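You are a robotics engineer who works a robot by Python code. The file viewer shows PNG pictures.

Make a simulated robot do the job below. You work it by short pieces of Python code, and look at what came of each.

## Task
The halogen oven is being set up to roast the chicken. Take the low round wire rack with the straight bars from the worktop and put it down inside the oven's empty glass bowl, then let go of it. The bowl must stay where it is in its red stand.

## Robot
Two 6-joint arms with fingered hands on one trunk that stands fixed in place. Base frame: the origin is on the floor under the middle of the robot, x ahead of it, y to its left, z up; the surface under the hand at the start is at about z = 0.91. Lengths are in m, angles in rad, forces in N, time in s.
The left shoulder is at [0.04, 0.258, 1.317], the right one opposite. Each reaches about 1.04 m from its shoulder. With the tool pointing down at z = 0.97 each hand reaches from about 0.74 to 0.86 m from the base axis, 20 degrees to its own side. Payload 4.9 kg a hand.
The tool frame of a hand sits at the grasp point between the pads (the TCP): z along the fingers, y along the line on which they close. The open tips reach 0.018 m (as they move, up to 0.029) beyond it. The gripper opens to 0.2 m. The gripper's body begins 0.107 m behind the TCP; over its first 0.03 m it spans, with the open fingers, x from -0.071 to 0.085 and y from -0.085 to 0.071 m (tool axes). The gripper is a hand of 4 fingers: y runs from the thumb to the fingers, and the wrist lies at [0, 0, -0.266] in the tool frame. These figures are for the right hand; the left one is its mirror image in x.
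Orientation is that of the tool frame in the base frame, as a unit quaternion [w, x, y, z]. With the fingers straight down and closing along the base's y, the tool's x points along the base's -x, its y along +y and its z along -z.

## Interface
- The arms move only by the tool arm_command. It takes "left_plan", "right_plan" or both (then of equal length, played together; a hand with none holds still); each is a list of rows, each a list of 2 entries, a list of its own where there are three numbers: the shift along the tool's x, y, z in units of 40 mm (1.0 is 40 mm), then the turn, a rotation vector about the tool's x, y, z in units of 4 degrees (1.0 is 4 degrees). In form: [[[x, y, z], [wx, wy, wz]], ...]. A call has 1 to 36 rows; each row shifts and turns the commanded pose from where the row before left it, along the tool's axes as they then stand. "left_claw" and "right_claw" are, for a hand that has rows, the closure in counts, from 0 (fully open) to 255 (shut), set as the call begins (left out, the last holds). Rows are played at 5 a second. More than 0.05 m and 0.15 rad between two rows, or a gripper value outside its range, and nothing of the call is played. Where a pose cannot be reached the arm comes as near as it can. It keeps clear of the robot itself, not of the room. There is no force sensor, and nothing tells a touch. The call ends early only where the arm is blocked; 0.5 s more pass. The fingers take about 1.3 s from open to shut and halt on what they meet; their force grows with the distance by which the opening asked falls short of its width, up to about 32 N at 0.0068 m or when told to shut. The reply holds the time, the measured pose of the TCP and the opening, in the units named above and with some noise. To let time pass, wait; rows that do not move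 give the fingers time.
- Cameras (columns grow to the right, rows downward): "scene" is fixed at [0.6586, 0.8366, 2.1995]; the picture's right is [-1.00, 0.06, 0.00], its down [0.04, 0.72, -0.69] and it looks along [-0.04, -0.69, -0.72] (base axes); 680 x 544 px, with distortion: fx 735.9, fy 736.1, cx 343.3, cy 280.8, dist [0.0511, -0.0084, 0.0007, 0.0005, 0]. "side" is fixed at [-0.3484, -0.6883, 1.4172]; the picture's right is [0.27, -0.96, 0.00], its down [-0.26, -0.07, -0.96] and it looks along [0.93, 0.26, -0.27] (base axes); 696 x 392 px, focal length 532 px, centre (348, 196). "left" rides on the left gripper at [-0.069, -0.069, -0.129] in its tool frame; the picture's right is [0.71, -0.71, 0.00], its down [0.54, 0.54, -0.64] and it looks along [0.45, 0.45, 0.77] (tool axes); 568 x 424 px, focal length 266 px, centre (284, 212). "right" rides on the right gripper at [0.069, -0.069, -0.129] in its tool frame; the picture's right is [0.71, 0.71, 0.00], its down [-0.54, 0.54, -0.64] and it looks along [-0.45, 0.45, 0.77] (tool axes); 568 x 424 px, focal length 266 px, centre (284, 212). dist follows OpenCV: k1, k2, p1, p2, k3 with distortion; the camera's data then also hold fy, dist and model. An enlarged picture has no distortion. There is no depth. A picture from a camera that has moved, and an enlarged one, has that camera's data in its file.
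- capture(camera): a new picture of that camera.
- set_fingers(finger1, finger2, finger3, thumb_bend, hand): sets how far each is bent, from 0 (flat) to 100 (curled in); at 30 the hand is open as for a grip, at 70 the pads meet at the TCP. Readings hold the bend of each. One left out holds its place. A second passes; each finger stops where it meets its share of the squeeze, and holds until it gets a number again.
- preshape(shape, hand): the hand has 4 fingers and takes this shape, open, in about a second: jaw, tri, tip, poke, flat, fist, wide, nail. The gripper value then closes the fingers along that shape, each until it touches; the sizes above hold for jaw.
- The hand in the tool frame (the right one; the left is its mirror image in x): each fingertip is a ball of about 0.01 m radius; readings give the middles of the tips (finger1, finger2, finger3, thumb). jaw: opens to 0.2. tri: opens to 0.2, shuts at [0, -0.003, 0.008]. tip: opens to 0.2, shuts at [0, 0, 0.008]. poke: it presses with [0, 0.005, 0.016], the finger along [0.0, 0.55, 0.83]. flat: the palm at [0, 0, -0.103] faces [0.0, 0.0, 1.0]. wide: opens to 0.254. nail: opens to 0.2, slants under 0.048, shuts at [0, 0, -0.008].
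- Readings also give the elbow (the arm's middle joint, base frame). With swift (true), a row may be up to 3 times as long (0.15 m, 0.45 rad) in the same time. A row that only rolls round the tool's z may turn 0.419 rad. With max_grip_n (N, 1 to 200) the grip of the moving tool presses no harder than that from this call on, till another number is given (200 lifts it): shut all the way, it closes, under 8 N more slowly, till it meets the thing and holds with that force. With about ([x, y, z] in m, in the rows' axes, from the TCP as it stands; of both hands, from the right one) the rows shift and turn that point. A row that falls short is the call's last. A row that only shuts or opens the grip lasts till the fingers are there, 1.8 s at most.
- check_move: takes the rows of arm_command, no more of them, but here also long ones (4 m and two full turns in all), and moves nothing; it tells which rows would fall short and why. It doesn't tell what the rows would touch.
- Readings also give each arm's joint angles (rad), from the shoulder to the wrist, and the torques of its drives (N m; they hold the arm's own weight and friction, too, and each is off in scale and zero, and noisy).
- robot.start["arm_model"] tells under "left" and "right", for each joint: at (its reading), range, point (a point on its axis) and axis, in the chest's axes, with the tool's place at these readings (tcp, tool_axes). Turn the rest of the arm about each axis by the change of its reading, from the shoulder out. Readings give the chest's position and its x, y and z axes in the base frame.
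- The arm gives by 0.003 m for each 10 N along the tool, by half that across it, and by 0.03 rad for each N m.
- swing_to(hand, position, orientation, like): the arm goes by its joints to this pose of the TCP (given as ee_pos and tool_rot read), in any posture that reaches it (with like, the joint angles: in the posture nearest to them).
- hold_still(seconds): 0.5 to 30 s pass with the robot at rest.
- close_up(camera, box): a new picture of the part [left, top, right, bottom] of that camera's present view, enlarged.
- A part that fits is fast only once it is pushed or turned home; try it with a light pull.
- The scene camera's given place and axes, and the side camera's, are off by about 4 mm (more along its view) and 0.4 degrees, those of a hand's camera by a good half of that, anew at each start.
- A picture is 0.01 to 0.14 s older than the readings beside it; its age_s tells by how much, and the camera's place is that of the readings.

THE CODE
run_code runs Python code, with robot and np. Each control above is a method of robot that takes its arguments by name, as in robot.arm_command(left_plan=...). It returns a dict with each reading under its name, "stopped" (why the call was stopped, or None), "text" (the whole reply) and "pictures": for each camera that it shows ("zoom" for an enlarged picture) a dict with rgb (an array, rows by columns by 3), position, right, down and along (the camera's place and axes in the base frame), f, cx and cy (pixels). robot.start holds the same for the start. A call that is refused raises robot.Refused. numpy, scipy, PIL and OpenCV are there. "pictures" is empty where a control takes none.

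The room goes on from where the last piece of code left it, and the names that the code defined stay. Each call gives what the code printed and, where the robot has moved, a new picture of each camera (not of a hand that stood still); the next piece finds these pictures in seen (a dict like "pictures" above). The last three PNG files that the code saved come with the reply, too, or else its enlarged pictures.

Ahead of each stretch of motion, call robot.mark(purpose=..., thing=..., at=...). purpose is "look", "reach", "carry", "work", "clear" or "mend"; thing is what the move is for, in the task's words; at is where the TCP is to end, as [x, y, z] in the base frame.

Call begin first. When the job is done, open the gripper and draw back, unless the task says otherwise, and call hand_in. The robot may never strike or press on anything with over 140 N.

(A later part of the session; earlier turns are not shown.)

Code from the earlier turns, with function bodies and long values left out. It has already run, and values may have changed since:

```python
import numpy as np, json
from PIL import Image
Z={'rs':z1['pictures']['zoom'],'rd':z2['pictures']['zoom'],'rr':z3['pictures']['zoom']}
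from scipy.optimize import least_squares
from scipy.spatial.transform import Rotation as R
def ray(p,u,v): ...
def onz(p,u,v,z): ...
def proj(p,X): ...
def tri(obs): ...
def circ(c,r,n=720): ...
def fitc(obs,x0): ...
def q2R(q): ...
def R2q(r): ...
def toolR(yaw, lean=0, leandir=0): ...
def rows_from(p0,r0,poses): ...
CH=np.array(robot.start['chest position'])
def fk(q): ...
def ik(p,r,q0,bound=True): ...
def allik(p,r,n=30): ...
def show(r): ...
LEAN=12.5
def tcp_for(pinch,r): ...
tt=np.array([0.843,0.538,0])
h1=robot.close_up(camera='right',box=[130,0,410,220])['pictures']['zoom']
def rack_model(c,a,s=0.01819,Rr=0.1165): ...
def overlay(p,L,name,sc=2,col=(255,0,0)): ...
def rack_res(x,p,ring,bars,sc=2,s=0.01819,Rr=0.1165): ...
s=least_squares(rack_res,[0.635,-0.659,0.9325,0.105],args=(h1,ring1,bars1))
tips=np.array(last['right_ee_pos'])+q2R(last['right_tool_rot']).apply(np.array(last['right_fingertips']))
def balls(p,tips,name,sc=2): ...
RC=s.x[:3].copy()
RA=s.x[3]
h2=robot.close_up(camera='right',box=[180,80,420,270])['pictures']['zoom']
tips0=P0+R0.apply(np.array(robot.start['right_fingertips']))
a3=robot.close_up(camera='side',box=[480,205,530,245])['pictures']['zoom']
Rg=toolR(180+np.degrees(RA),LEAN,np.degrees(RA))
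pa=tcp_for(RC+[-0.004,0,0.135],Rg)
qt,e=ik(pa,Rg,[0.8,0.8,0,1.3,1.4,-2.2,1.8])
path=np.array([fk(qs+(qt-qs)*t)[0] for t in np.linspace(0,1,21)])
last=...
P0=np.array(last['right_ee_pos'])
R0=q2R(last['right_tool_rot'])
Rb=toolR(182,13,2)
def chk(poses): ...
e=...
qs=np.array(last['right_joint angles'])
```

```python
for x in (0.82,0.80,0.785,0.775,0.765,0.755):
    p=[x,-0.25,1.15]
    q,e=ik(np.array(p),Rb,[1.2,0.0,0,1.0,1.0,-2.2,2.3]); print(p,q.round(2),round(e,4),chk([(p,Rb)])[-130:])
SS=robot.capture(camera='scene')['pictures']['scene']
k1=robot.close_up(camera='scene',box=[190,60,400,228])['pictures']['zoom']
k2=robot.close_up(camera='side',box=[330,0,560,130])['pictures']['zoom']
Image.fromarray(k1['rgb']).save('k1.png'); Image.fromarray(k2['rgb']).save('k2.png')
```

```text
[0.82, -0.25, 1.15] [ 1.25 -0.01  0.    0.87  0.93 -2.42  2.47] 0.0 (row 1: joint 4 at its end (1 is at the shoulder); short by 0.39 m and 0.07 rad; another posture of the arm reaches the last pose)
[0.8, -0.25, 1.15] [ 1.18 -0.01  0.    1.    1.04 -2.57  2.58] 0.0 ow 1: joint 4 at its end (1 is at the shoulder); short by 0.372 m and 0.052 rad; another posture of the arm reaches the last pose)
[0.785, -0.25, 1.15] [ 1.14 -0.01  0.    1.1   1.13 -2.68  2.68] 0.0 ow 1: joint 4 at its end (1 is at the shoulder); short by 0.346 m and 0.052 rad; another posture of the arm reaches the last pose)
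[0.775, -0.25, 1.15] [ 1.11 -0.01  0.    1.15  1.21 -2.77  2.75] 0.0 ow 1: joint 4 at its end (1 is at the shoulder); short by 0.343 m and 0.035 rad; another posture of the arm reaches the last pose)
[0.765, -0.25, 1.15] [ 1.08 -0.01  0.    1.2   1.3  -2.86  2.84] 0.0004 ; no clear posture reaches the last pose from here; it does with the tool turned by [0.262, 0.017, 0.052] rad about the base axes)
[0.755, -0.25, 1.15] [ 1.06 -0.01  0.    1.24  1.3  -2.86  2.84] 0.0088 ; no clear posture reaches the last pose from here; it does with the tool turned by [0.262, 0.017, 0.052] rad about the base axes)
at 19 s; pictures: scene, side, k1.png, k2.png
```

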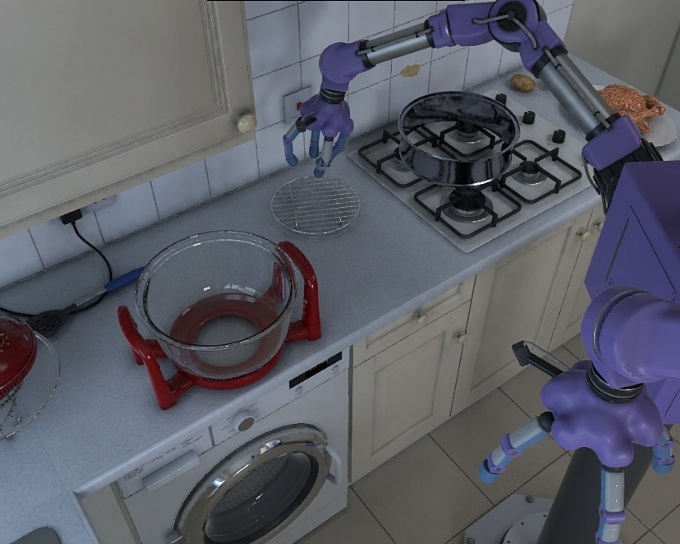

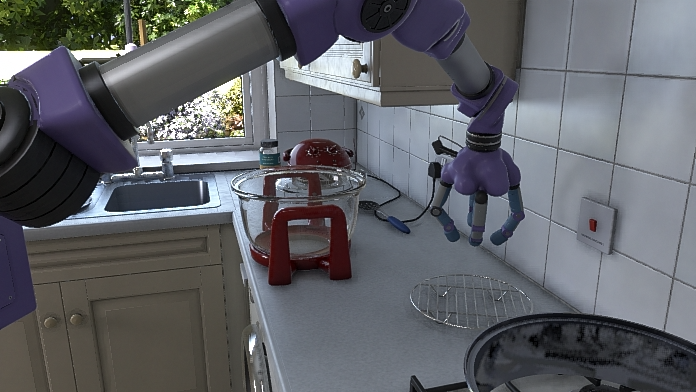

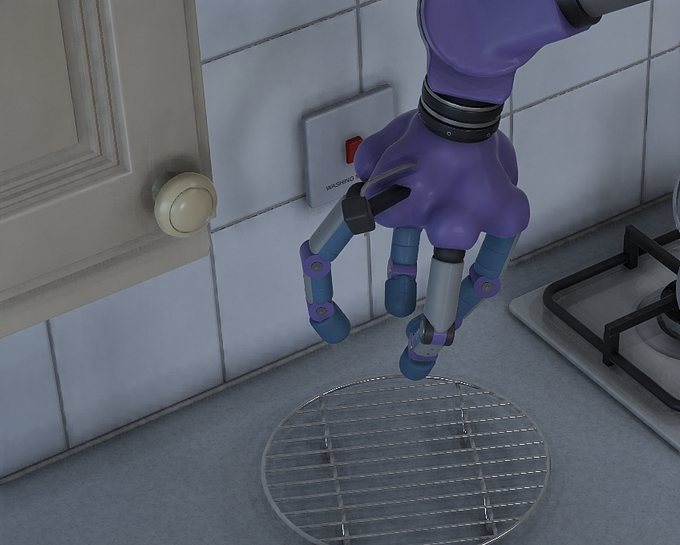

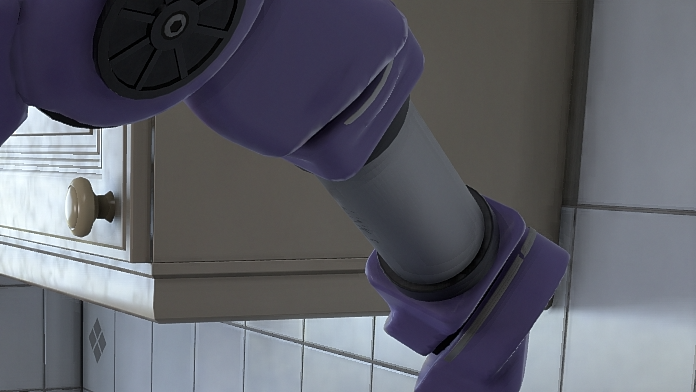

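```python
print(last['text']); print([k for k in last.keys()])
print([m for m in dir(robot) if not m.startswith('_')])
```

```text
clock: 18.5
left_ee_pos: [0.3284, 0.3644, 1.3415]
left_tool_rot: [0.0, 0.0, 1.0, 0.0]
left_finger_gap: 0.1999
left_shape: jaw
left_bend: [30.0, 30.0, 30.0, 30.0]
left_fingertips: [[-0.1096, 0.0, 0.0081], [-0.0005, 0.1095, 0.0071], [0.1104, -0.0005, 0.0077], [-0.0007, -0.11, 0.0077]]
left_joint angles: [0.422, 2.515, 0.0, 2.159, -1.134, 1.815, -1.808]
left_joint torques: [6.18, 9.33, -0.12, -9.66, -0.02, 0.07, -0.14]
left_elbow: [-0.0564, 0.4776, 1.605]
right_ee_pos: [0.6278, -0.6594, 1.0773]
right_tool_rot: [-0.007, 0.993, 0.049, 0.109]
right_finger_gap: 0.0511
right_shape: fingers
right_bend: [52.0, 59.0, 71.0, 59.0]
right_fingertips: [[0.0547, -0.0003, 0.0084], [-0.0003, 0.0374, 0.0078], [-0.0081, 0.0003, 0.0063], [0.0005, -0.0366, 0.0088]]
right_joint angles: [-0.693, 2.285, 0.0, 1.222, 2.841, -1.089, 1.419]
right_joint torques: [24.24, 16.41, -0.22, -9.44, 0.15, 0.29, -0.02]
right_elbow: [0.2215, -0.5381, 1.4862]
chest position: [-0.001, 0.0004, 1.3172]
chest axes: [[1.0, 0.0, -0.0001], [0.0, 1.0, 0.0], [0.0001, 0.0, 1.0]]
['stopped', 'text', 'clock', 'left_ee_pos', 'left_tool_rot', 'left_finger_gap', 'left_shape', 'left_bend', 'left_fingertips', 'left_joint angles', 'left_joint torques', 'left_elbow', 'right_ee_pos', 'right_tool_rot', 'right_finger_gap', 'right_shape', 'right_bend', 'right_fingertips', 'right_joint angles', 'right_joint torques', 'right_elbow', 'chest position', 'chest axes', 'pictures']
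['Refused', 'start']
at 19 s; pictures: none, as the robot has not moved
```

```python
qs=np.array(last['right_joint angles']); ps=fk(qs)[0]
def segd(P,a,b):
    t=np.clip((P-a)@(b-a)/((b-a)@(b-a)),0,1); return np.linalg.norm(P-(a+t[:,None]*(b-a)),axis=1)
for tg in [(0.55,-0.62,1.08),(0.55,-0.66,1.08),(0.53,-0.66,1.08),(0.54,-0.64,1.06),(0.56,-0.66,1.05),(0.54,-0.66,1.05),(0.52,-0.66,1.05),(0.57,-0.62,1.05),(0.57,-0.66,1.08)]:
    tg=np.array(tg); q,e=ik(tg,Rg,[0.5,1.1,0,1.5,1.9,-2.2,2.0])
    path=np.array([fk(qs+(q-qs)*t)[0] for t in np.linspace(0,1,31)])
    print(tg,q.round(2),round(e,4),'dev',segd(path,ps,tg).max().round(3),'sink',(min(ps[2],tg[2])-path[:,2].min()).round(3),'pot',np.hypot(path[:,0]-0.23,path[:,1]+0.85).min().round(3))
```

```text
[ 0.55 -0.62  1.08] [ 0.37  1.2   0.    1.6   1.97 -2.15  2.25] 0.0 dev 0.085 sink 0.02 pot 0.313
[ 0.55 -0.66  1.08] [ 0.4   1.21  0.    1.49  1.96 -2.14  2.14] 0.0 dev 0.073 sink 0.012 pot 0.301
[ 0.53 -0.66  1.08] [ 0.2   1.42  0.    1.55  2.04 -1.88  2.05] 0.0 dev 0.038 sink 0.004 pot 0.32
[ 0.54 -0.64  1.06] [ 0.25  1.3   0.    1.58  1.96 -1.96  2.12] 0.0 dev 0.062 sink 0.01 pot 0.315
[ 0.56 -0.66  1.05] [ 0.4   1.14  0.    1.46  1.87 -2.11  2.1 ] 0.0 dev 0.089 sink 0.011 pot 0.295
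[ 0.54 -0.66  1.05] [ 0.25  1.29  0.    1.52  1.94 -1.94  2.06] 0.0 dev 0.059 sink 0.005 pot 0.308
[ 0.52 -0.66  1.05] [-0.02  1.57  0.    1.56  2.08 -1.61  1.94] 0.0048 dev 0.031 sink 0.0 pot 0.332
[ 0.57 -0.62  1.05] [ 0.42  1.07  0.    1.54  1.86 -2.19  2.22] 0.0 dev 0.114 sink 0.021 pot 0.299
[ 0.57 -0.66  1.08] [ 0.52  1.08  0.    1.43  1.89 -2.28  2.17] 0.0 dev 0.102 sink 0.019 pot 0.29
at 19 s; pictures: none, as the robot has not moved
```

```python
tg=np.array([0.56,-0.66,1.055]); q,e=ik(tg,Rg,[0.5,1.1,0,1.5,1.9,-2.2,2.0])
robot.mark(purpose='reach',thing='the low round wire rack',at=[float(v) for v in tg])
try:
    r=robot.swing_to(hand='right',position=[float(v) for v in tg],orientation=[float(v) for v in R2q(Rg)],like=[float(v) for v in q]); show(r); last=r
except robot.Refused as ex:
    print('refused',ex)
```

```text
stopped None
clock 22.7
right_ee_pos [0.5604, -0.6605, 1.055]
right_tool_rot [-0.006, 0.993, 0.05, 0.108]
right_finger_gap 0.0511
right_shape fingers
right_bend [52.0, 59.0, 71.0, 59.0]
right_fingertips [[0.0547, -0.0003, 0.0084], [-0.0003, 0.0374, 0.0078], [-0.0081, 0.0003, 0.0063], [0.0005, -0.0366, 0.0088]]
right_joint angles [-0.414, 1.993, 0.0, 1.466, 2.402, -1.161, 1.662]
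right_joint torques [18.77, 21.64, 0.29, -5.59, 0.14, 0.42, 0.0]
at 23 s; pictures: scene, right, side
```

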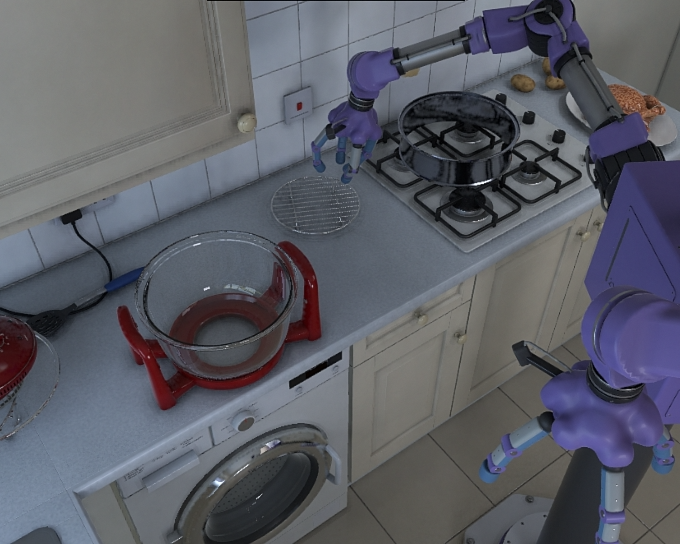

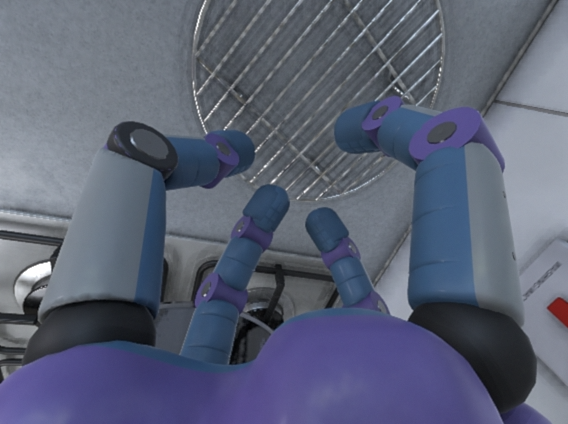

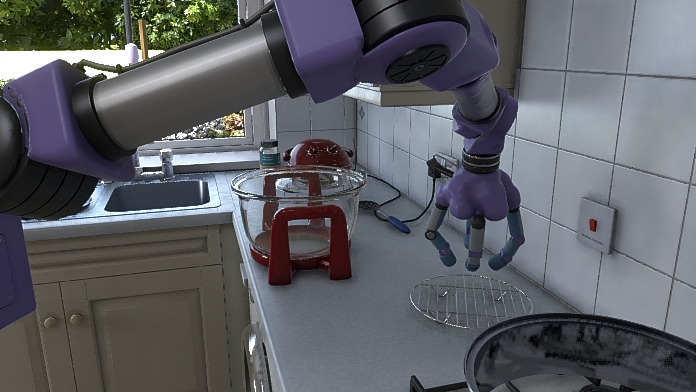

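```python
qs=np.array(last['right_joint angles']); ps=fk(qs)[0]
Z['h3']=robot.capture(camera='right')['pictures']['right']
for tg in [(0.68,-0.57,1.04),(0.70,-0.58,1.04),(0.71,-0.60,1.04),(0.72,-0.61,1.03),(0.70,-0.56,1.04)]:
    tg=np.array(tg); q,e=ik(tg,Rg,[0.8,0.6,0,1.2,1.5,-2.3,2.0])
    path=np.array([fk(qs+(q-qs)*t)[0] for t in np.linspace(0,1,31)])
    print(tg,q.round(2),round(e,4),'dev',segd(path,ps,tg).max().round(3),'sink',(min(ps[2],tg[2])-path[:,2].min()).round(3),[x.round(2) for x in allik(tg,Rg,20)])
```

```text
[ 0.68 -0.57  1.04] [ 0.79  0.64  0.    1.24  1.48 -2.39  2.18] 0.0 dev 0.077 sink 0.043 [array([-0.85,  2.5 ,  0.  ,  1.24, -0.63,  0.93, -2.21]), array([ 0.79,  0.64,  0.  ,  1.24,  1.48, -2.39,  2.18]), array([ 0.79,  0.64,  0.  ,  1.24,  2.81,  2.39, -2.77])]
[ 0.7  -0.58  1.04] [ 0.87  0.61  0.    1.12  1.38 -2.33  2.08] 0.0 dev 0.096 sink 0.044 [array([ 0.87,  0.61,  0.  ,  1.12,  1.38, -2.33,  2.08]), array([-0.93,  2.53,  0.  ,  1.12, -0.56,  0.98, -2.29]), array([ 0.87,  0.61,  0.  ,  1.12,  2.79,  2.33, -2.79])]
[ 0.71 -0.6   1.04] [ 0.93  0.61  0.    1.01  1.3  -2.27  1.98] 0.0 dev 0.118 sink 0.043 [array([ 0.93,  0.61,  0.  ,  1.01,  1.3 , -2.27,  1.98]), array([-0.99,  2.54,  0.  ,  1.01, -0.52,  1.04, -2.37]), array([ 0.93,  0.61,  0.  ,  1.01,  2.8 ,  2.27, -2.8 ])]
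[ 0.72 -0.61  1.03] [ 0.97  0.59  0.    0.92  1.22 -2.19  1.9 ] 0.0 dev 0.139 sink 0.04 [array([ 0.97,  0.59,  0.  ,  0.92,  1.22, -2.19,  1.9 ]), array([-1.06,  2.55,  0.  ,  0.92, -0.47,  1.07, -2.42]), array([ 0.97,  0.59,  0.  ,  0.92,  2.82,  2.19, -2.79])]
[ 0.7  -0.56  1.04] [ 0.85  0.59  0.    1.18  1.4  -2.37  2.14] 0.0 dev 0.086 sink 0.049 [array([ 0.85,  0.59,  0.  ,  1.18,  1.4 , -2.37,  2.14]), array([-0.9 ,  2.56,  0.  ,  1.18, -0.56,  0.95, -2.24]), array([ 0.85,  0.59,  0.  ,  1.17,  2.76,  2.37, -2.78])]
at 23 s; pictures: none, as the robot has not moved
```

```python
tg=np.array([0.715,-0.545,1.075]); q,e=ik(tg,Rg,[0.8,0.6,0,1.2,1.5,-2.3,2.0])
path=np.array([fk(qs+(q-qs)*t)[0] for t in np.linspace(0,1,31)])
sols=allik(tg,Rg,30)
print(tg,q.round(2),round(e,4),'dev',segd(path,ps,tg).max().round(3),'sink',(min(ps[2],tg[2])-path[:,2].min()).round(3),[x.round(2) for x in sols])
if all(x[1]<1.57 for x in sols):
    robot.mark(purpose='reach',thing='the low round wire rack',at=[float(v) for v in tg])
    try:
        r=robot.swing_to(hand='right',position=[float(v) for v in tg],orientation=[float(v) for v in R2q(Rg)],like=[float(v) for v in q]); show(r); last=r
    except robot.Refused as ex:
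        print('refused',ex)
```

```text
[ 0.715 -0.545  1.075] [ 0.94  0.54  0.    1.14  1.4  -2.46  2.2 ] 0.0 dev 0.086 sink 0.051 [array([ 0.94,  0.54,  0.  ,  1.14,  1.4 , -2.46,  2.2 ]), array([ 0.94,  0.54,  0.  ,  1.14,  2.63,  2.46, -2.85])]
stopped None
clock 27.9
right_ee_pos [0.6799, -0.5885, 1.0447]
right_tool_rot [0.01, 0.991, 0.023, 0.134]
right_finger_gap 0.0511
right_shape fingers
right_bend [52.0, 59.0, 71.0, 59.0]
right_fingertips [[0.0547, -0.0003, 0.0084], [-0.0003, 0.0374, 0.0078], [-0.0081, 0.0003, 0.0063], [0.0005, -0.0366, 0.0088]]
right_joint angles [-0.806, 2.457, 0.0, 1.286, 2.88, -0.853, 1.494]
right_joint torques [27.07, 12.39, 0.0, -9.5, -0.08, 0.46, -0.01]
at 28 s; pictures: scene, right, side
```

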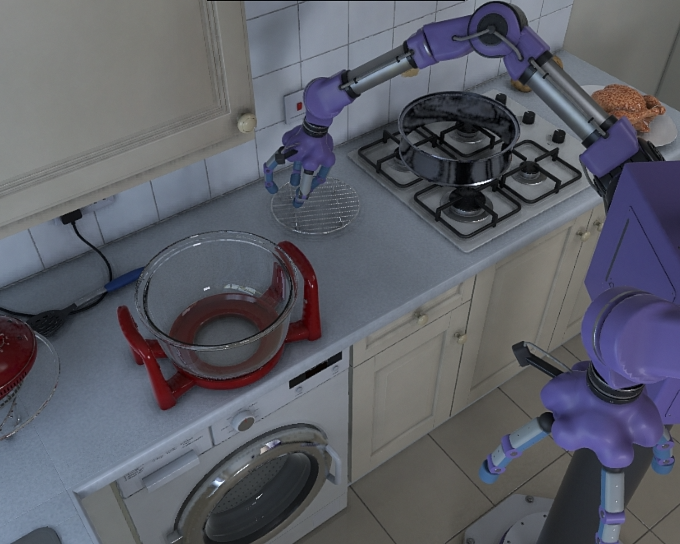

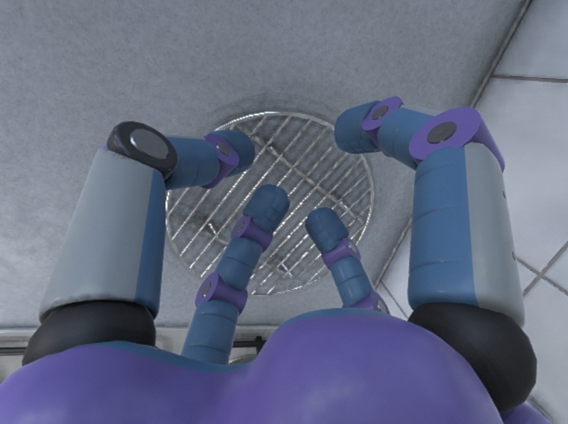

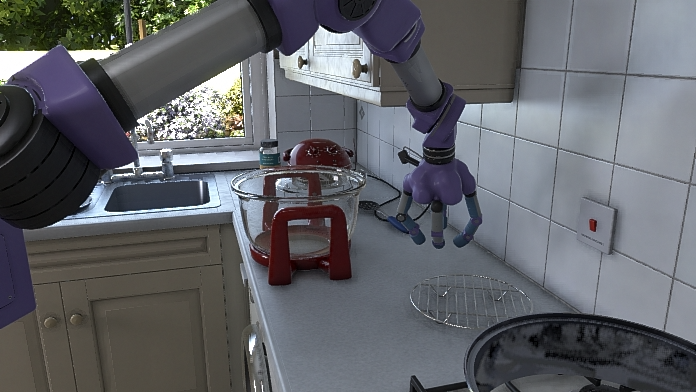

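```python
print(last['text'][-300:])
P0=np.array(last['right_ee_pos']); R0=q2R(last['right_tool_rot'])
Z['h4']=robot.capture(camera='right')['pictures']['right']
def chk(poses):
    r=robot.check_move(right_plan=rows_from(P0,R0,poses)); return r['text'].split('\n')[0]
SH=np.array([0.04,-0.2581,0])+CH
def bound(q4):
    w=fk(np.array([0,np.pi/2,0,q4,0,0,0]))[2][5]-SH; return w
for q4 in (1.4,1.5,1.6,1.7): print(q4,bound(q4).round(4))
def bpose(q4,ang,delta,r=Rg):
    w=bound(q4); rho=np.hypot(w[0],w[2])+delta
    W=SH+np.array([rho*np.cos(ang),w[1],rho*np.sin(ang)])
    return (W+r.apply([0,0,0.2657]),r)
test=[([0.60,-0.64,1.03],Rg),([0.715,-0.545,1.075],Rg)]
for delta in (0.004,0.0,-0.003,-0.008):
  for a0,a1,n in [(0.2,0.0,2),(0.2,0.0,6),(0.1,0.0,1)]:
    poses=[bpose(1.6,a,delta) for a in np.linspace(a0,a1,n+1)]+test
    print(delta,a0,a1,n,len(poses),chk(poses))
```

```text
088]]
right_joint angles: [-0.806, 2.457, 0.0, 1.286, 2.88, -0.853, 1.494]
right_joint torques: [27.07, 12.39, 0.0, -9.5, -0.08, 0.46, -0.01]
right_elbow: [0.2725, -0.4941, 1.4927]
chest position: [-0.0011, 0.0008, 1.3172]
chest axes: [[1.0, 0.0001, 0.0], [-0.0001, 1.0, -0.0003], [0.0, 0.0003, 1.0]]
1.4 [ 4.192e-01 -4.731e-01 -1.000e-04]
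1.5 [ 4.273e-01 -4.340e-01 -1.000e-04]
1.6 [ 4.314e-01 -3.943e-01 -1.000e-04]
1.7 [ 4.315e-01 -3.544e-01 -1.000e-04]
0.004 0.2 0.0 2 5 right hand would fall short: row 1 (row 1: joint 5 at its end (1 is at the shoulder); short by 0.094 m and 0.035 rad; another posture of the arm reaches the last pose)
0.004 0.2 0.0 6 9 right hand would fall short: row 1, 2 (row 1: joint 5 at its end (1 is at the shoulder); short by 0.094 m and 0.035 rad; another posture of the arm reaches the last pose)
0.004 0.1 0.0 1 4 every row is in reach
0.0 0.2 0.0 2 5 right hand would fall short: row 1 (row 1: joint 5 at its end (1 is at the shoulder); short by 0.095 m and 0.035 rad; another posture of the arm reaches the last pose)
0.0 0.2 0.0 6 9 right hand would fall short: row 1, 2 (row 1: joint 5 at its end (1 is at the shoulder); short by 0.095 m and 0.035 rad; another posture of the arm reaches the last pose)
0.0 0.1 0.0 1 4 every row is in reach
-0.003 0.2 0.0 2 5 right hand would fall short: row 1 (row 1: joint 5 at its end (1 is at the shoulder); short by 0.096 m and 0.035 rad; another posture of the arm reaches the last pose)
-0.003 0.2 0.0 6 9 right hand would fall short: row 1, 2 (row 1: joint 5 at its end (1 is at the shoulder); short by 0.096 m and 0.035 rad; another posture of the arm reaches the last pose)
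-0.003 0.1 0.0 1 4 every row is in reach
-0.008 0.2 0.0 2 5 right hand would fall short: row 1 (row 1: joint 5 at its end (1 is at the shoulder); short by 0.092 m and 0.052 rad; another posture of the arm reaches the last pose)
-0.008 0.2 0.0 6 9 right hand would fall short: row 1 (row 1: joint 5 at its end (1 is at the shoulder); short by 0.092 m and 0.052 rad; another posture of the arm reaches the last pose)
-0.008 0.1 0.0 1 4 every row is in reach
at 28 s; pictures: scene, side
```

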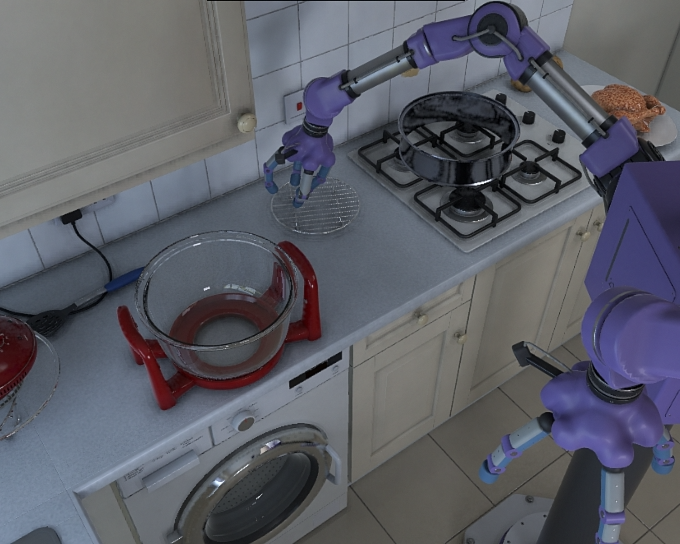

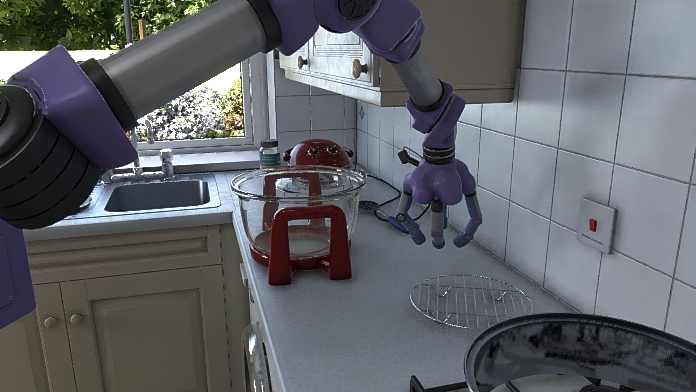

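```python
print(robot.check_move(right_plan=[[[0,0,0],[0,0,0]]])['text'])
print((P0+R0.apply(np.array(last['right_fingertips']))).round(3))
print(robot.check_move(right_plan=rows_from(P0,R0,[([0.842,-0.219,1.10],Rb)]))['text'])
print(robot.check_move(right_plan=rows_from(P0,R0,test))['text'])
print(robot.check_move(right_plan=rows_from(P0,R0,[bpose(1.6,0.1,0.004)]))['text'])
```

```text
every row is in reach
right fingertips at the last pose, as now bent (base frame): [[0.77, -0.539, 1.079], [0.72, -0.582, 1.067], [0.709, -0.546, 1.067], [0.713, -0.508, 1.067]]
[[ 0.735 -0.586  1.051]
 [ 0.683 -0.626  1.038]
 [ 0.674 -0.589  1.036]
 [ 0.681 -0.552  1.035]]
right hand would fall short: row 1 (row 1: the arm is stretched; short by 0.012 m and 0.0 rad; no clear posture reaches the last pose from here; it does with the tool turned by [0.017, -0.262, 0.0] rad about the base axes)
right fingertips at the last pose, as now bent (base frame): [[0.914, -0.163, 1.132], [0.863, -0.205, 1.122], [0.852, -0.168, 1.123], [0.857, -0.131, 1.124]]
every row is in reach
right fingertips at the last pose, as now bent (base frame): [[0.804, -0.491, 1.106], [0.756, -0.536, 1.096], [0.742, -0.501, 1.097], [0.745, -0.463, 1.098]]
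every row is in reach
right fingertips at the last pose, as now bent (base frame): [[0.626, -0.604, 1.139], [0.578, -0.649, 1.129], [0.564, -0.613, 1.131], [0.567, -0.576, 1.131]]
at 28 s; pictures: scene, side
```

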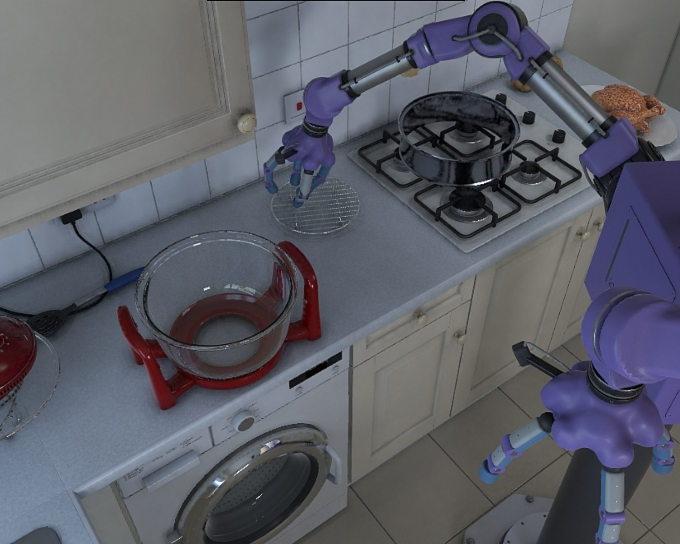

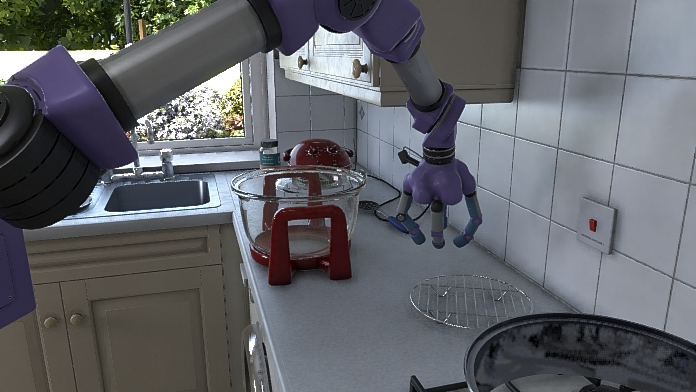

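```python
from scipy.interpolate import PchipInterpolator, CubicSpline
CMD=(tg.copy(),Rg)
qA=np.array(last['right_joint angles'])
# refine the rack from the three hand pictures by matching brightness along the model is done later; pre-grasp first
pD=tcp_for(RC+[0,0,0.045],Rg)
qD,e=ik(pD,Rg,[0.65,0.8,0,1.15,1.5,-2.1,1.9]); print(qD.round(2),e)
K=np.array([[-0.70,2.38,0,1.33,2.80,-0.93,1.50],
            [-0.25,1.85,0,1.53,2.865,-1.25,1.55],
            [-0.02,1.57,0,1.55,2.87,-1.42,1.62],
            [0.20,1.32,0,1.52,2.87,-1.58,1.68],
            [0.52,1.00,0,1.36,2.20,-1.98,1.82],
            qD])
tk=np.array([0,6,10,14,21,29.])
sp=PchipInterpolator(tk,K)
Q=sp(np.arange(0,30))
poses=[fk(q)[:2] for q in Q]
CAB=np.array([0.755,-0.444,1.30])
prev=CMD
for q,(p,r_) in zip(Q,poses):
    pts=fk(q)[2]
    print(q.round(2),p.round(3),r_.apply([0,0,1]).round(2),'step',round(np.linalg.norm(p-prev[0]),3),round((r_*prev[1].inv()).magnitude(),3),'t',round(p@tt,2),'wr',pts[5].round(2)); prev=(p,r_)
```

```text
[ 0.63  0.83  0.    1.18  1.51 -2.13  1.93] 2.3665675627676243e-10
[-0.7   2.38  0.    1.33  2.8  -0.93  1.5 ] [ 0.655 -0.603  1.072] [ 0.26 -0.   -0.97] step 0.084 0.052 t 0.23 wr [ 0.59 -0.6   1.33]
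[-0.62  2.28  0.    1.38  2.82 -0.99  1.5 ] [ 0.631 -0.597  1.077] [ 0.26  0.1  -0.96] step 0.026 0.106 t 0.21 wr [ 0.56 -0.62  1.33]
[-0.54  2.19  0.    1.42  2.83 -1.05  1.51] [ 0.611 -0.584  1.083] [ 0.27  0.19 -0.94] step 0.024 0.105 t 0.2 wr [ 0.54 -0.64  1.33]
[-0.46  2.1   0.    1.46  2.84 -1.1   1.52] [ 0.595 -0.569  1.089] [ 0.28  0.29 -0.91] step 0.023 0.101 t 0.2 wr [ 0.52 -0.65  1.33]
[-0.39  2.01  0.    1.49  2.85 -1.15  1.53] [ 0.584 -0.552  1.096] [ 0.3   0.38 -0.88] step 0.021 0.097 t 0.2 wr [ 0.5  -0.65  1.33]
[-0.32  1.93  0.    1.52  2.86 -1.2   1.54] [ 0.576 -0.537  1.105] [ 0.31  0.46 -0.83] step 0.019 0.091 t 0.2 wr [ 0.49 -0.66  1.33]
[-0.25  1.85  0.    1.53  2.86 -1.25  1.55] [ 0.571 -0.525  1.115] [ 0.33  0.52 -0.79] step 0.016 0.083 t 0.2 wr [ 0.48 -0.66  1.32]
[-0.19  1.78  0.    1.54  2.87 -1.3   1.56] [ 0.568 -0.514  1.124] [ 0.35  0.58 -0.74] step 0.014 0.076 t 0.2 wr [ 0.48 -0.67  1.32]
[-0.13  1.7   0.    1.54  2.87 -1.34  1.58] [ 0.566 -0.503  1.133] [ 0.36  0.63 -0.69] step 0.014 0.072 t 0.21 wr [ 0.47 -0.67  1.32]
[-0.08  1.64  0.    1.55  2.87 -1.38  1.6 ] [ 0.566 -0.492  1.142] [ 0.36  0.68 -0.64] step 0.014 0.069 t 0.21 wr [ 0.47 -0.67  1.31]
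[-0.02  1.57  0.    1.55  2.87 -1.42  1.62] [ 0.566 -0.481  1.151] [ 0.37  0.72 -0.59] step 0.014 0.067 t 0.22 wr [ 0.47 -0.67  1.31]
[ 0.04  1.5   0.    1.55  2.87 -1.46  1.64] [ 0.568 -0.471  1.162] [ 0.37  0.76 -0.54] step 0.015 0.067 t 0.23 wr [ 0.47 -0.67  1.31]
[ 0.09  1.44  0.    1.54  2.87 -1.5   1.65] [ 0.571 -0.462  1.173] [ 0.37  0.79 -0.49] step 0.015 0.066 t 0.23 wr [ 0.47 -0.67  1.3 ]
[ 0.15  1.38  0.    1.53  2.87 -1.54  1.66] [ 0.574 -0.454  1.184] [ 0.37  0.82 -0.44] step 0.014 0.063 t 0.24 wr [ 0.48 -0.67  1.3 ]
[ 0.2   1.32  0.    1.52  2.87 -1.58  1.68] [ 0.577 -0.446  1.194] [ 0.36  0.84 -0.39] step 0.013 0.056 t 0.25 wr [ 0.48 -0.67  1.3 ]
[ 0.25  1.27  0.    1.51  2.84 -1.63  1.7 ] [ 0.579 -0.443  1.197] [ 0.35  0.85 -0.38] step 0.005 0.039 t 0.25 wr [ 0.49 -0.67  1.3 ]
[ 0.31  1.21  0.    1.49  2.77 -1.69  1.72] [ 0.585 -0.446  1.189] [ 0.35  0.84 -0.41] step 0.01 0.055 t 0.25 wr [ 0.49 -0.67  1.3 ]
[ 0.36  1.16  0.    1.46  2.67 -1.76  1.74] [ 0.593 -0.456  1.173] [ 0.35  0.8  -0.48] step 0.02 0.083 t 0.25 wr [ 0.5  -0.67  1.3 ]
[ 0.41  1.12  0.    1.44  2.55 -1.83  1.76] [ 0.603 -0.471  1.152] [ 0.36  0.75 -0.56] step 0.027 0.102 t 0.26 wr [ 0.51 -0.67  1.3 ]
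[ 0.45  1.07  0.    1.41  2.43 -1.89  1.78] [ 0.614 -0.49   1.131] [ 0.37  0.68 -0.64] step 0.031 0.109 t 0.25 wr [ 0.52 -0.67  1.3 ]
[ 0.49  1.03  0.    1.38  2.3  -1.94  1.8 ] [ 0.623 -0.51   1.11 ] [ 0.38  0.6  -0.71] step 0.03 0.105 t 0.25 wr [ 0.52 -0.67  1.3 ]
[ 0.52  1.    0.    1.36  2.2  -1.98  1.82] [ 0.63  -0.528  1.092] [ 0.38  0.53 -0.76] step 0.026 0.087 t 0.25 wr [ 0.53 -0.67  1.29]
[ 0.54  0.97  0.    1.34  2.11 -2.01  1.84] [ 0.635 -0.543  1.076] [ 0.37  0.47 -0.8 ] step 0.023 0.075 t 0.24 wr [ 0.54 -0.67  1.29]
[ 0.56  0.94  0.    1.32  2.02 -2.04  1.85] [ 0.64  -0.559  1.062] [ 0.36  0.41 -0.84] step 0.022 0.075 t 0.24 wr [ 0.54 -0.67  1.28]
[ 0.58  0.92  0.    1.29  1.93 -2.06  1.87] [ 0.642 -0.574  1.048] [ 0.35  0.34 -0.87] step 0.021 0.076 t 0.23 wr [ 0.55 -0.67  1.28]
[ 0.6   0.89  0.    1.27  1.84 -2.08  1.88] [ 0.644 -0.59   1.035] [ 0.33  0.28 -0.9 ] step 0.021 0.076 t 0.23 wr [ 0.56 -0.66  1.27]
[ 0.61  0.87  0.    1.25  1.76 -2.1   1.89] [ 0.644 -0.607  1.022] [ 0.31  0.22 -0.93] step 0.021 0.077 t 0.22 wr [ 0.56 -0.66  1.27]
[ 0.62  0.85  0.    1.23  1.67 -2.12  1.9 ] [ 0.641 -0.624  1.01 ] [ 0.28  0.15 -0.95] step 0.021 0.078 t 0.21 wr [ 0.57 -0.66  1.26]
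[ 0.63  0.84  0.    1.21  1.59 -2.13  1.92] [ 0.637 -0.641  0.999] [ 0.25  0.09 -0.96] step 0.022 0.079 t 0.19 wr [ 0.57 -0.66  1.26]
[ 0.63  0.83  0.    1.18  1.51 -2.13  1.93] [ 0.631 -0.66   0.987] [ 0.22  0.02 -0.98] step 0.023 0.08 t 0.18 wr [ 0.57 -0.67  1.25]
at 28 s; pictures: none, as the robot has not moved
```

```python
K=np.array([[-0.70,2.38,0,1.33,2.80,-0.93,1.50],
            [-0.27,1.86,0,1.53,2.86,-1.20,1.55],
            [-0.05,1.57,0,1.55,2.87,-1.35,1.62],
            [0.07,1.42,0,1.54,2.86,-1.45,1.66],
            [0.42,1.05,0,1.40,2.10,-1.90,1.82],
            qD])
tk=np.array([0,5,9,11,18,25.])
Q=PchipInterpolator(tk,K)(np.arange(0,26)); poses=[fk(q)[:2] for q in Q]
robot.mark(purpose='mend',thing='arm posture for the low round wire rack',at=[float(v) for v in pD])
rows=rows_from(CMD[0],CMD[1],poses[:1])
print(robot.check_move(right_plan=rows)['text'])
r=robot.arm_command(right_plan=rows,swift=True); show(r); last=r
CMD=poses[0]; print(CMD[0],R2q(CMD[1]))
def chk(ps_,full=False):
    t=robot.check_move(right_plan=rows_from(CMD[0],CMD[1],ps_))['text']; return t if full else t.split('\n')[0]
print(robot.check_move(right_plan=[[[0,0,0],[0,0,0]]])['text'])
print(chk([([0.715,-0.545,1.075],Rg)]))
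print(chk(poses[1:]+[([0.715,-0.545,1.075],Rg)]))
```

```text
every row is in reach
right fingertips at the last pose, as now bent (base frame): [[0.71, -0.599, 1.079], [0.66, -0.64, 1.065], [0.649, -0.604, 1.064], [0.654, -0.567, 1.064]]
stopped None
clock 28.8
right_ee_pos [0.6574, -0.6061, 1.0737]
right_tool_rot [0.005, 0.99, 0.043, 0.132]
right_finger_gap 0.0511
right_shape fingers
right_bend [52.0, 59.0, 71.0, 59.0]
right_fingertips [[0.0547, -0.0003, 0.0084], [-0.0003, 0.0374, 0.0078], [-0.0081, 0.0003, 0.0063], [0.0005, -0.0366, 0.0088]]
right_joint angles [-0.698, 2.375, 0.0, 1.323, 2.806, -0.934, 1.492]
right_joint torques [24.67, 15.26, 0.11, -10.04, 0.04, 0.47, 0.01]
[ 0.65525327 -0.60343122  1.07220017] [np.float64(0.0070528150270702085), np.float64(0.9904973398470704), np.float64(0.043134719465669775), np.float64(0.13040196905219226)]
every row is in reach
right fingertips at the last pose, as now bent (base frame): [[0.71, -0.599, 1.079], [0.66, -0.64, 1.065], [0.649, -0.604, 1.064], [0.654, -0.567, 1.064]]
right hand would fall short: row 1 (row 1: joint 4 at its end (1 is at the shoulder); short by 0.064 m and 0.035 rad; another posture of the arm reaches the last pose)
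every row is in reach
at 29 s; pictures: scene, right, side
```

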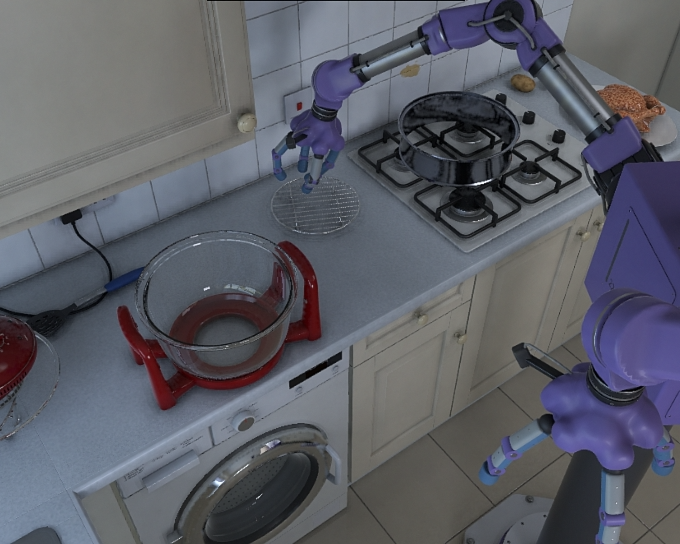

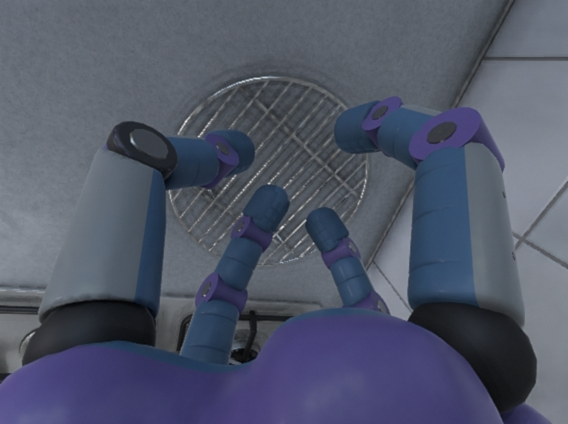

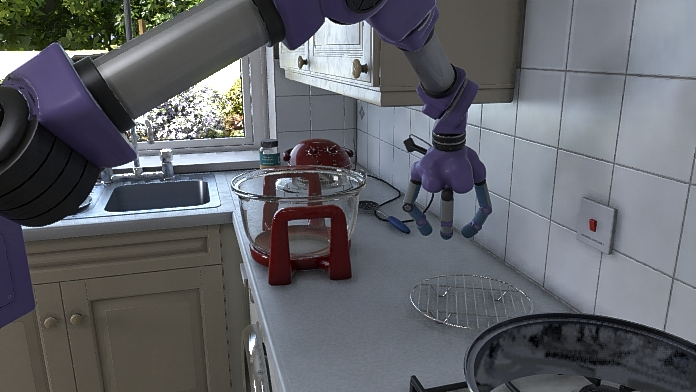

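```python
Z['h5']=robot.capture(camera='right')['pictures']['right']
rows=rows_from(CMD[0],CMD[1],poses[1:])
print(max(np.linalg.norm(x[0])*0.04 for x in rows),max(np.radians(np.linalg.norm(x[1])*4) for x in rows))
robot.mark(purpose='reach',thing='the low round wire rack',at=[float(v) for v in pD])
r=robot.arm_command(right_plan=rows); show(r); last=r; print(r['text'][-300:])
if r['stopped'] is None: CMD=poses[-1]
print(poses[-1][0])
```

```text
0.03277849004856468 0.12934632435366955
stopped None
clock 34.3
right_ee_pos [0.6292, -0.6583, 0.9876]
right_tool_rot [-0.005, 0.993, 0.049, 0.109]
right_finger_gap 0.0511
right_shape fingers
right_bend [52.0, 59.0, 71.0, 59.0]
right_fingertips [[0.0547, -0.0003, 0.0084], [-0.0003, 0.0374, 0.0078], [-0.0081, 0.0003, 0.0063], [0.0005, -0.0366, 0.0088]]
right_joint angles [0.623, 0.836, 0.0, 1.197, 1.52, -2.136, 1.941]
right_joint torques [22.5, 17.4, -0.36, 9.13, 0.1, 0.26, -0.07]
2.136, 1.941]
right_joint torques: [22.5, 17.4, -0.36, 9.13, 0.1, 0.26, -0.07]
right_elbow: [0.216, -0.5356, 1.1317]
right joints allow a turn about the tool's z of: [1.047, -4.887]
chest position: [-0.001, 0.0005, 1.3172]
chest axes: [[1.0, 0.0, -0.0001], [0.0, 1.0, -0.0001], [0.0001, 0.0001, 1.0]]
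[ 0.63081485 -0.66037072  0.98705243]
at 34 s; pictures: scene, right, side
```

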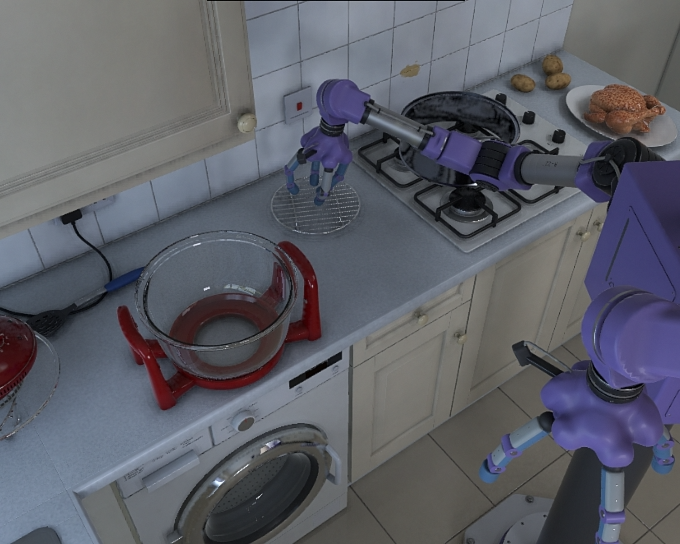

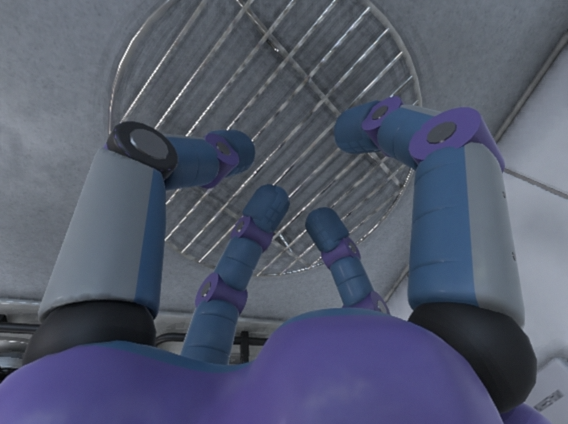

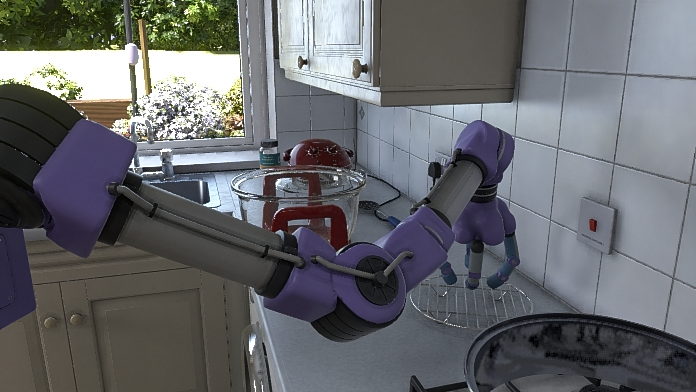

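```python
from scipy.ndimage import map_coordinates, gaussian_filter, binary_dilation
h6=robot.close_up(camera='right',box=[90,0,450,290])['pictures']['zoom']; Z['h6']=h6
def finger_mask(rgb):
    f=rgb.astype(float); m=(f[...,2]-f[...,0]>28)|(f.mean(2)<38)
    return binary_dilation(m,iterations=4)
def ridge_obs(p,c,a,sc=1.0,win=0.004):
    g=gaussian_filter(p['rgb'].astype(float).mean(2),0.6); m=finger_mask(p['rgb']); H,W=g.shape
    eb=np.array([np.cos(a),np.sin(a),0]); en=np.array([-np.sin(a),np.cos(a),0]); obs=[]
    ds=np.linspace(-win,win,41)
    def probe(P,n,t,kind):
        pts=(P[None,None]+ds[:,None,None]*n+np.linspace(-0.004,0.004,7)[None,:,None]*t).reshape(-1,3)
        uv=proj(p,pts)-0.5
        if uv.min()<1 or uv[:,0].max()>W-2 or uv[:,1].max()>H-2: return
        if m[uv[:,1].astype(int),uv[:,0].astype(int)].any(): return
        v=map_coordinates(g,[uv[:,1],uv[:,0]],order=1).reshape(len(ds),-1).mean(1)
        v=v-np.linspace(v[:4].mean(),v[-4:].mean(),len(v))
        if v.max()<8: return
        w=np.clip(v-0.3*v.max(),0,None); d=(w*ds).sum()/w.sum()
        u=proj(p,P+d*n)[0]; obs.append((kind,u[0],u[1]))
    for k in range(12):
        o=(5.5-k)*0.01819*sc; h=np.sqrt((0.1165*sc)**2-o*o)-0.012
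        for t in np.arange(-h,h,0.012):
            if abs(abs(t)-0.058)>0.012: probe(c+en*o+eb*t,en,eb,k)
    for th in np.arange(0,2*np.pi,0.08):
        n=np.array([np.cos(th),np.sin(th),0]); probe(c+[0,0,-0.0012]+n*0.1165*sc,n,np.array([-n[1],n[0],0]),-1)
    return obs
def res_obs(p,obs,c,a,sc):
    en=np.array([-np.sin(a),np.cos(a),0]); O=np.array(obs); k=O[:,0]
    d=p['along']+((O[:,1]-p['cx'])/p['f'])[:,None]*p['right']+((O[:,2]-p['cy'])/p['f'])[:,None]*p['down']
    z=np.where(k<0,c[2]-0.0012,c[2]); P=p['position']+d*((z-p['position'][2])/d[:,2])[:,None]
    return np.where(k<0,np.hypot(P[:,0]-c[0],P[:,1]-c[1])-0.1165*sc,(P-c)@en-(5.5-k)*0.01819*sc)
views={'h1':h1,'h3':Z['h3'],'h4':Z['h4'],'h5':Z['h5'],'h6':h6}; OB={}
for n,p in views.items():
    x=np.r_[RC,RA]
    for it in range(3):
        ob=ridge_obs(p,x[:3],x[3]); s=least_squares(lambda x:res_obs(p,ob,x[:3],x[3],1.0),x,loss='soft_l1',f_scale=0.0005); x=s.x
    OB[n]=ob; print(n,p['position'].round(3),len(ob),x.round(4),np.degrees(x[3]).round(2),np.median(np.abs(s.fun)).round(5))
x6=x.copy()
s=least_squares(lambda x:np.concatenate([res_obs(views[n],OB[n],x[:3],x[3],x[4]) for n in views]),np.r_[RC,RA,1],loss='soft_l1',f_scale=0.0005); print(s.x.round(4),np.median(np.abs(s.fun)))
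overlay(h6,rack_model(x6[:3],x6[3]),'o1.png')
```

```text
h1 [ 0.656 -0.585  1.233] 132 [ 0.633  -0.6601  0.9328  0.0983] 5.63 0.00028
h3 [ 0.593 -0.587  1.197] 105 [ 0.633  -0.6611  0.9339  0.1038] 5.95 0.00029
h4 [ 0.71  -0.513  1.187] 82 [ 0.6321 -0.6614  0.9339  0.1025] 5.87 0.00028
h5 [ 0.685 -0.531  1.215] 97 [ 0.6332 -0.6622  0.9327  0.1023] 5.86 0.00032
h6 [ 0.664 -0.586  1.13 ] 101 [ 0.6343 -0.6605  0.935   0.1025] 5.87 0.00032
[ 0.6335 -0.6593  0.9381  0.1023  0.9833] 0.000441850028382252
at 34 s; pictures: o1.png
```

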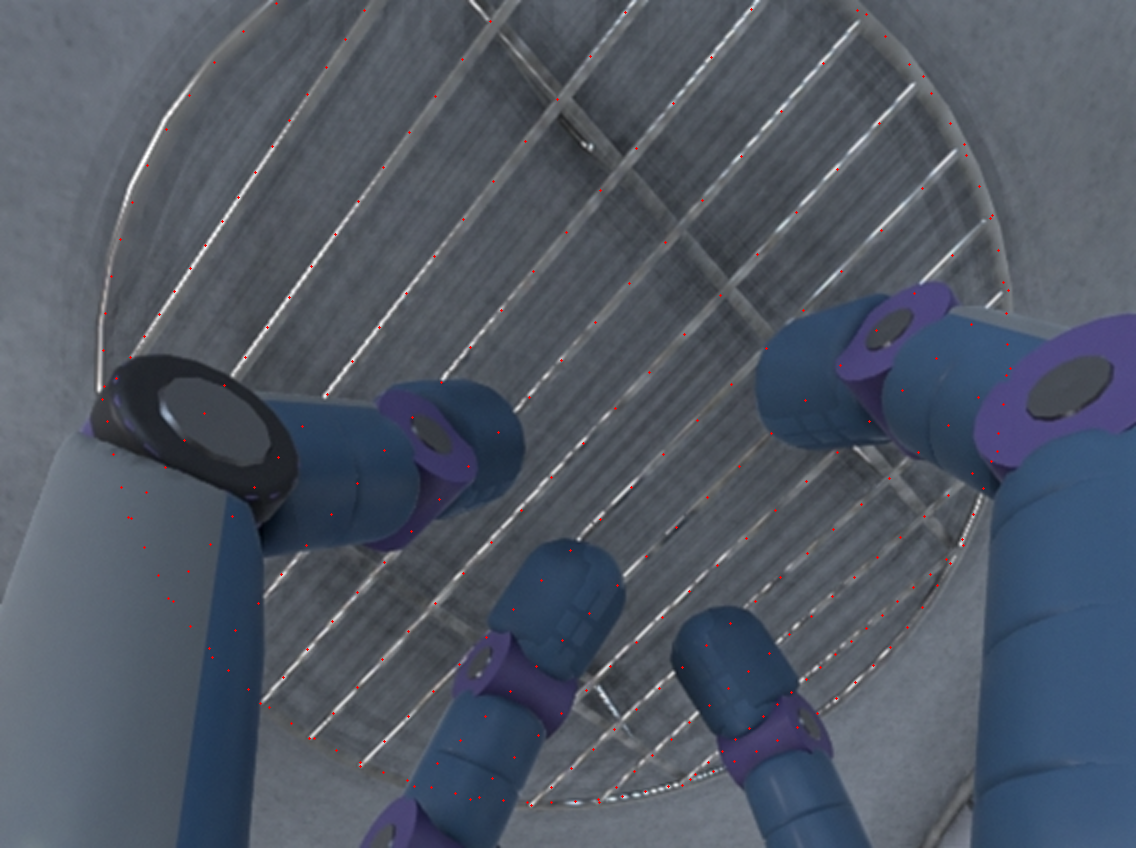

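```python
RC=np.array([0.6352,-0.6596,0.9382]); RA=np.radians(5.87); SC=0.983; SP=0.01819*SC
Rg=toolR(180+np.degrees(RA),LEAN,np.degrees(RA))
ball=np.array([0,0.0004,0.0083])
EB=np.array([np.cos(RA),np.sin(RA),0]); EN=np.array([-np.sin(RA),np.cos(RA),0])
def line(p1,r1,n,ease=True):
    p0,r0=CMD; w=(r0.inv()*r1).as_rotvec(); out=[]
    for i in range(1,n+1):
        s=i/n
        if ease: s=0.5*s+0.5*(3*s*s-2*s**3)
        out.append((p0+(np.array(p1)-p0)*s,r0*R.from_rotvec(w*s)))
    return out
def go(ps_,**kw):
    global CMD,last
    r=robot.arm_command(right_plan=rows_from(CMD[0],CMD[1],ps_),**kw); last=r
    CMD=ps_[-1]
    if r['stopped']: print('STOPPED',r['stopped'])
    return r
def tipsrel(r,c=None):
    c=RC if c is None else c
    T=np.array(r['right_ee_pos'])+q2R(r['right_tool_rot']).apply(np.array(r['right_fingertips']))
    return (np.c_[(T-c)@EB,(T-c)@EN,T[:,2]-c[2]]*1000).round(1)
pG=tcp_for(RC+[0,0,0.016],Rg)
robot.mark(purpose='reach',thing='the low round wire rack',at=[float(v) for v in tcp_for(RC+[0,0,0.006],Rg)])
r=robot.set_fingers(finger3=95,hand='right')
r=go(line(pG,Rg,4)); show(r); print(pG, tipsrel(r))
k1=robot.close_up(camera='side',box=[425,255,541,320])['pictures']['zoom']
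k2=robot.close_up(camera='scene',box=[260,150,373,241])['pictures']['zoom']
Image.fromarray(k1['rgb']).resize((1392,784),Image.LANCZOS).save('k1.png'); Image.fromarray(k2['rgb']).resize((1360,1090),Image.LANCZOS).save('k2.png')
```

```text
stopped None
clock 36.9
right_ee_pos [0.6337, -0.6602, 0.9624]
right_tool_rot [-0.005, 0.993, 0.049, 0.109]
right_finger_gap 0.0511
right_shape fingers
right_bend [52.0, 59.0, 95.0, 59.0]
right_fingertips [[0.0547, -0.0003, 0.0084], [-0.0003, 0.0374, 0.0078], [0.0248, -0.0003, -0.0456], [0.0005, -0.0366, 0.0088]]
right_joint angles [0.611, 0.813, 0.0, 1.162, 1.459, -2.068, 1.883]
right_joint torques [23.5, 18.04, 0.77, 9.96, 0.14, 0.54, -0.01]
[ 0.63337206 -0.65938582  0.96230326] [[ 53.7  -0.4  27.9]
 [ -0.3 -37.9  16.5]
 [ 12.8  -0.2  74.1]
 [  1.   36.1  15.7]]
at 37 s; pictures: scene, right, side, k1.png, k2.png
```

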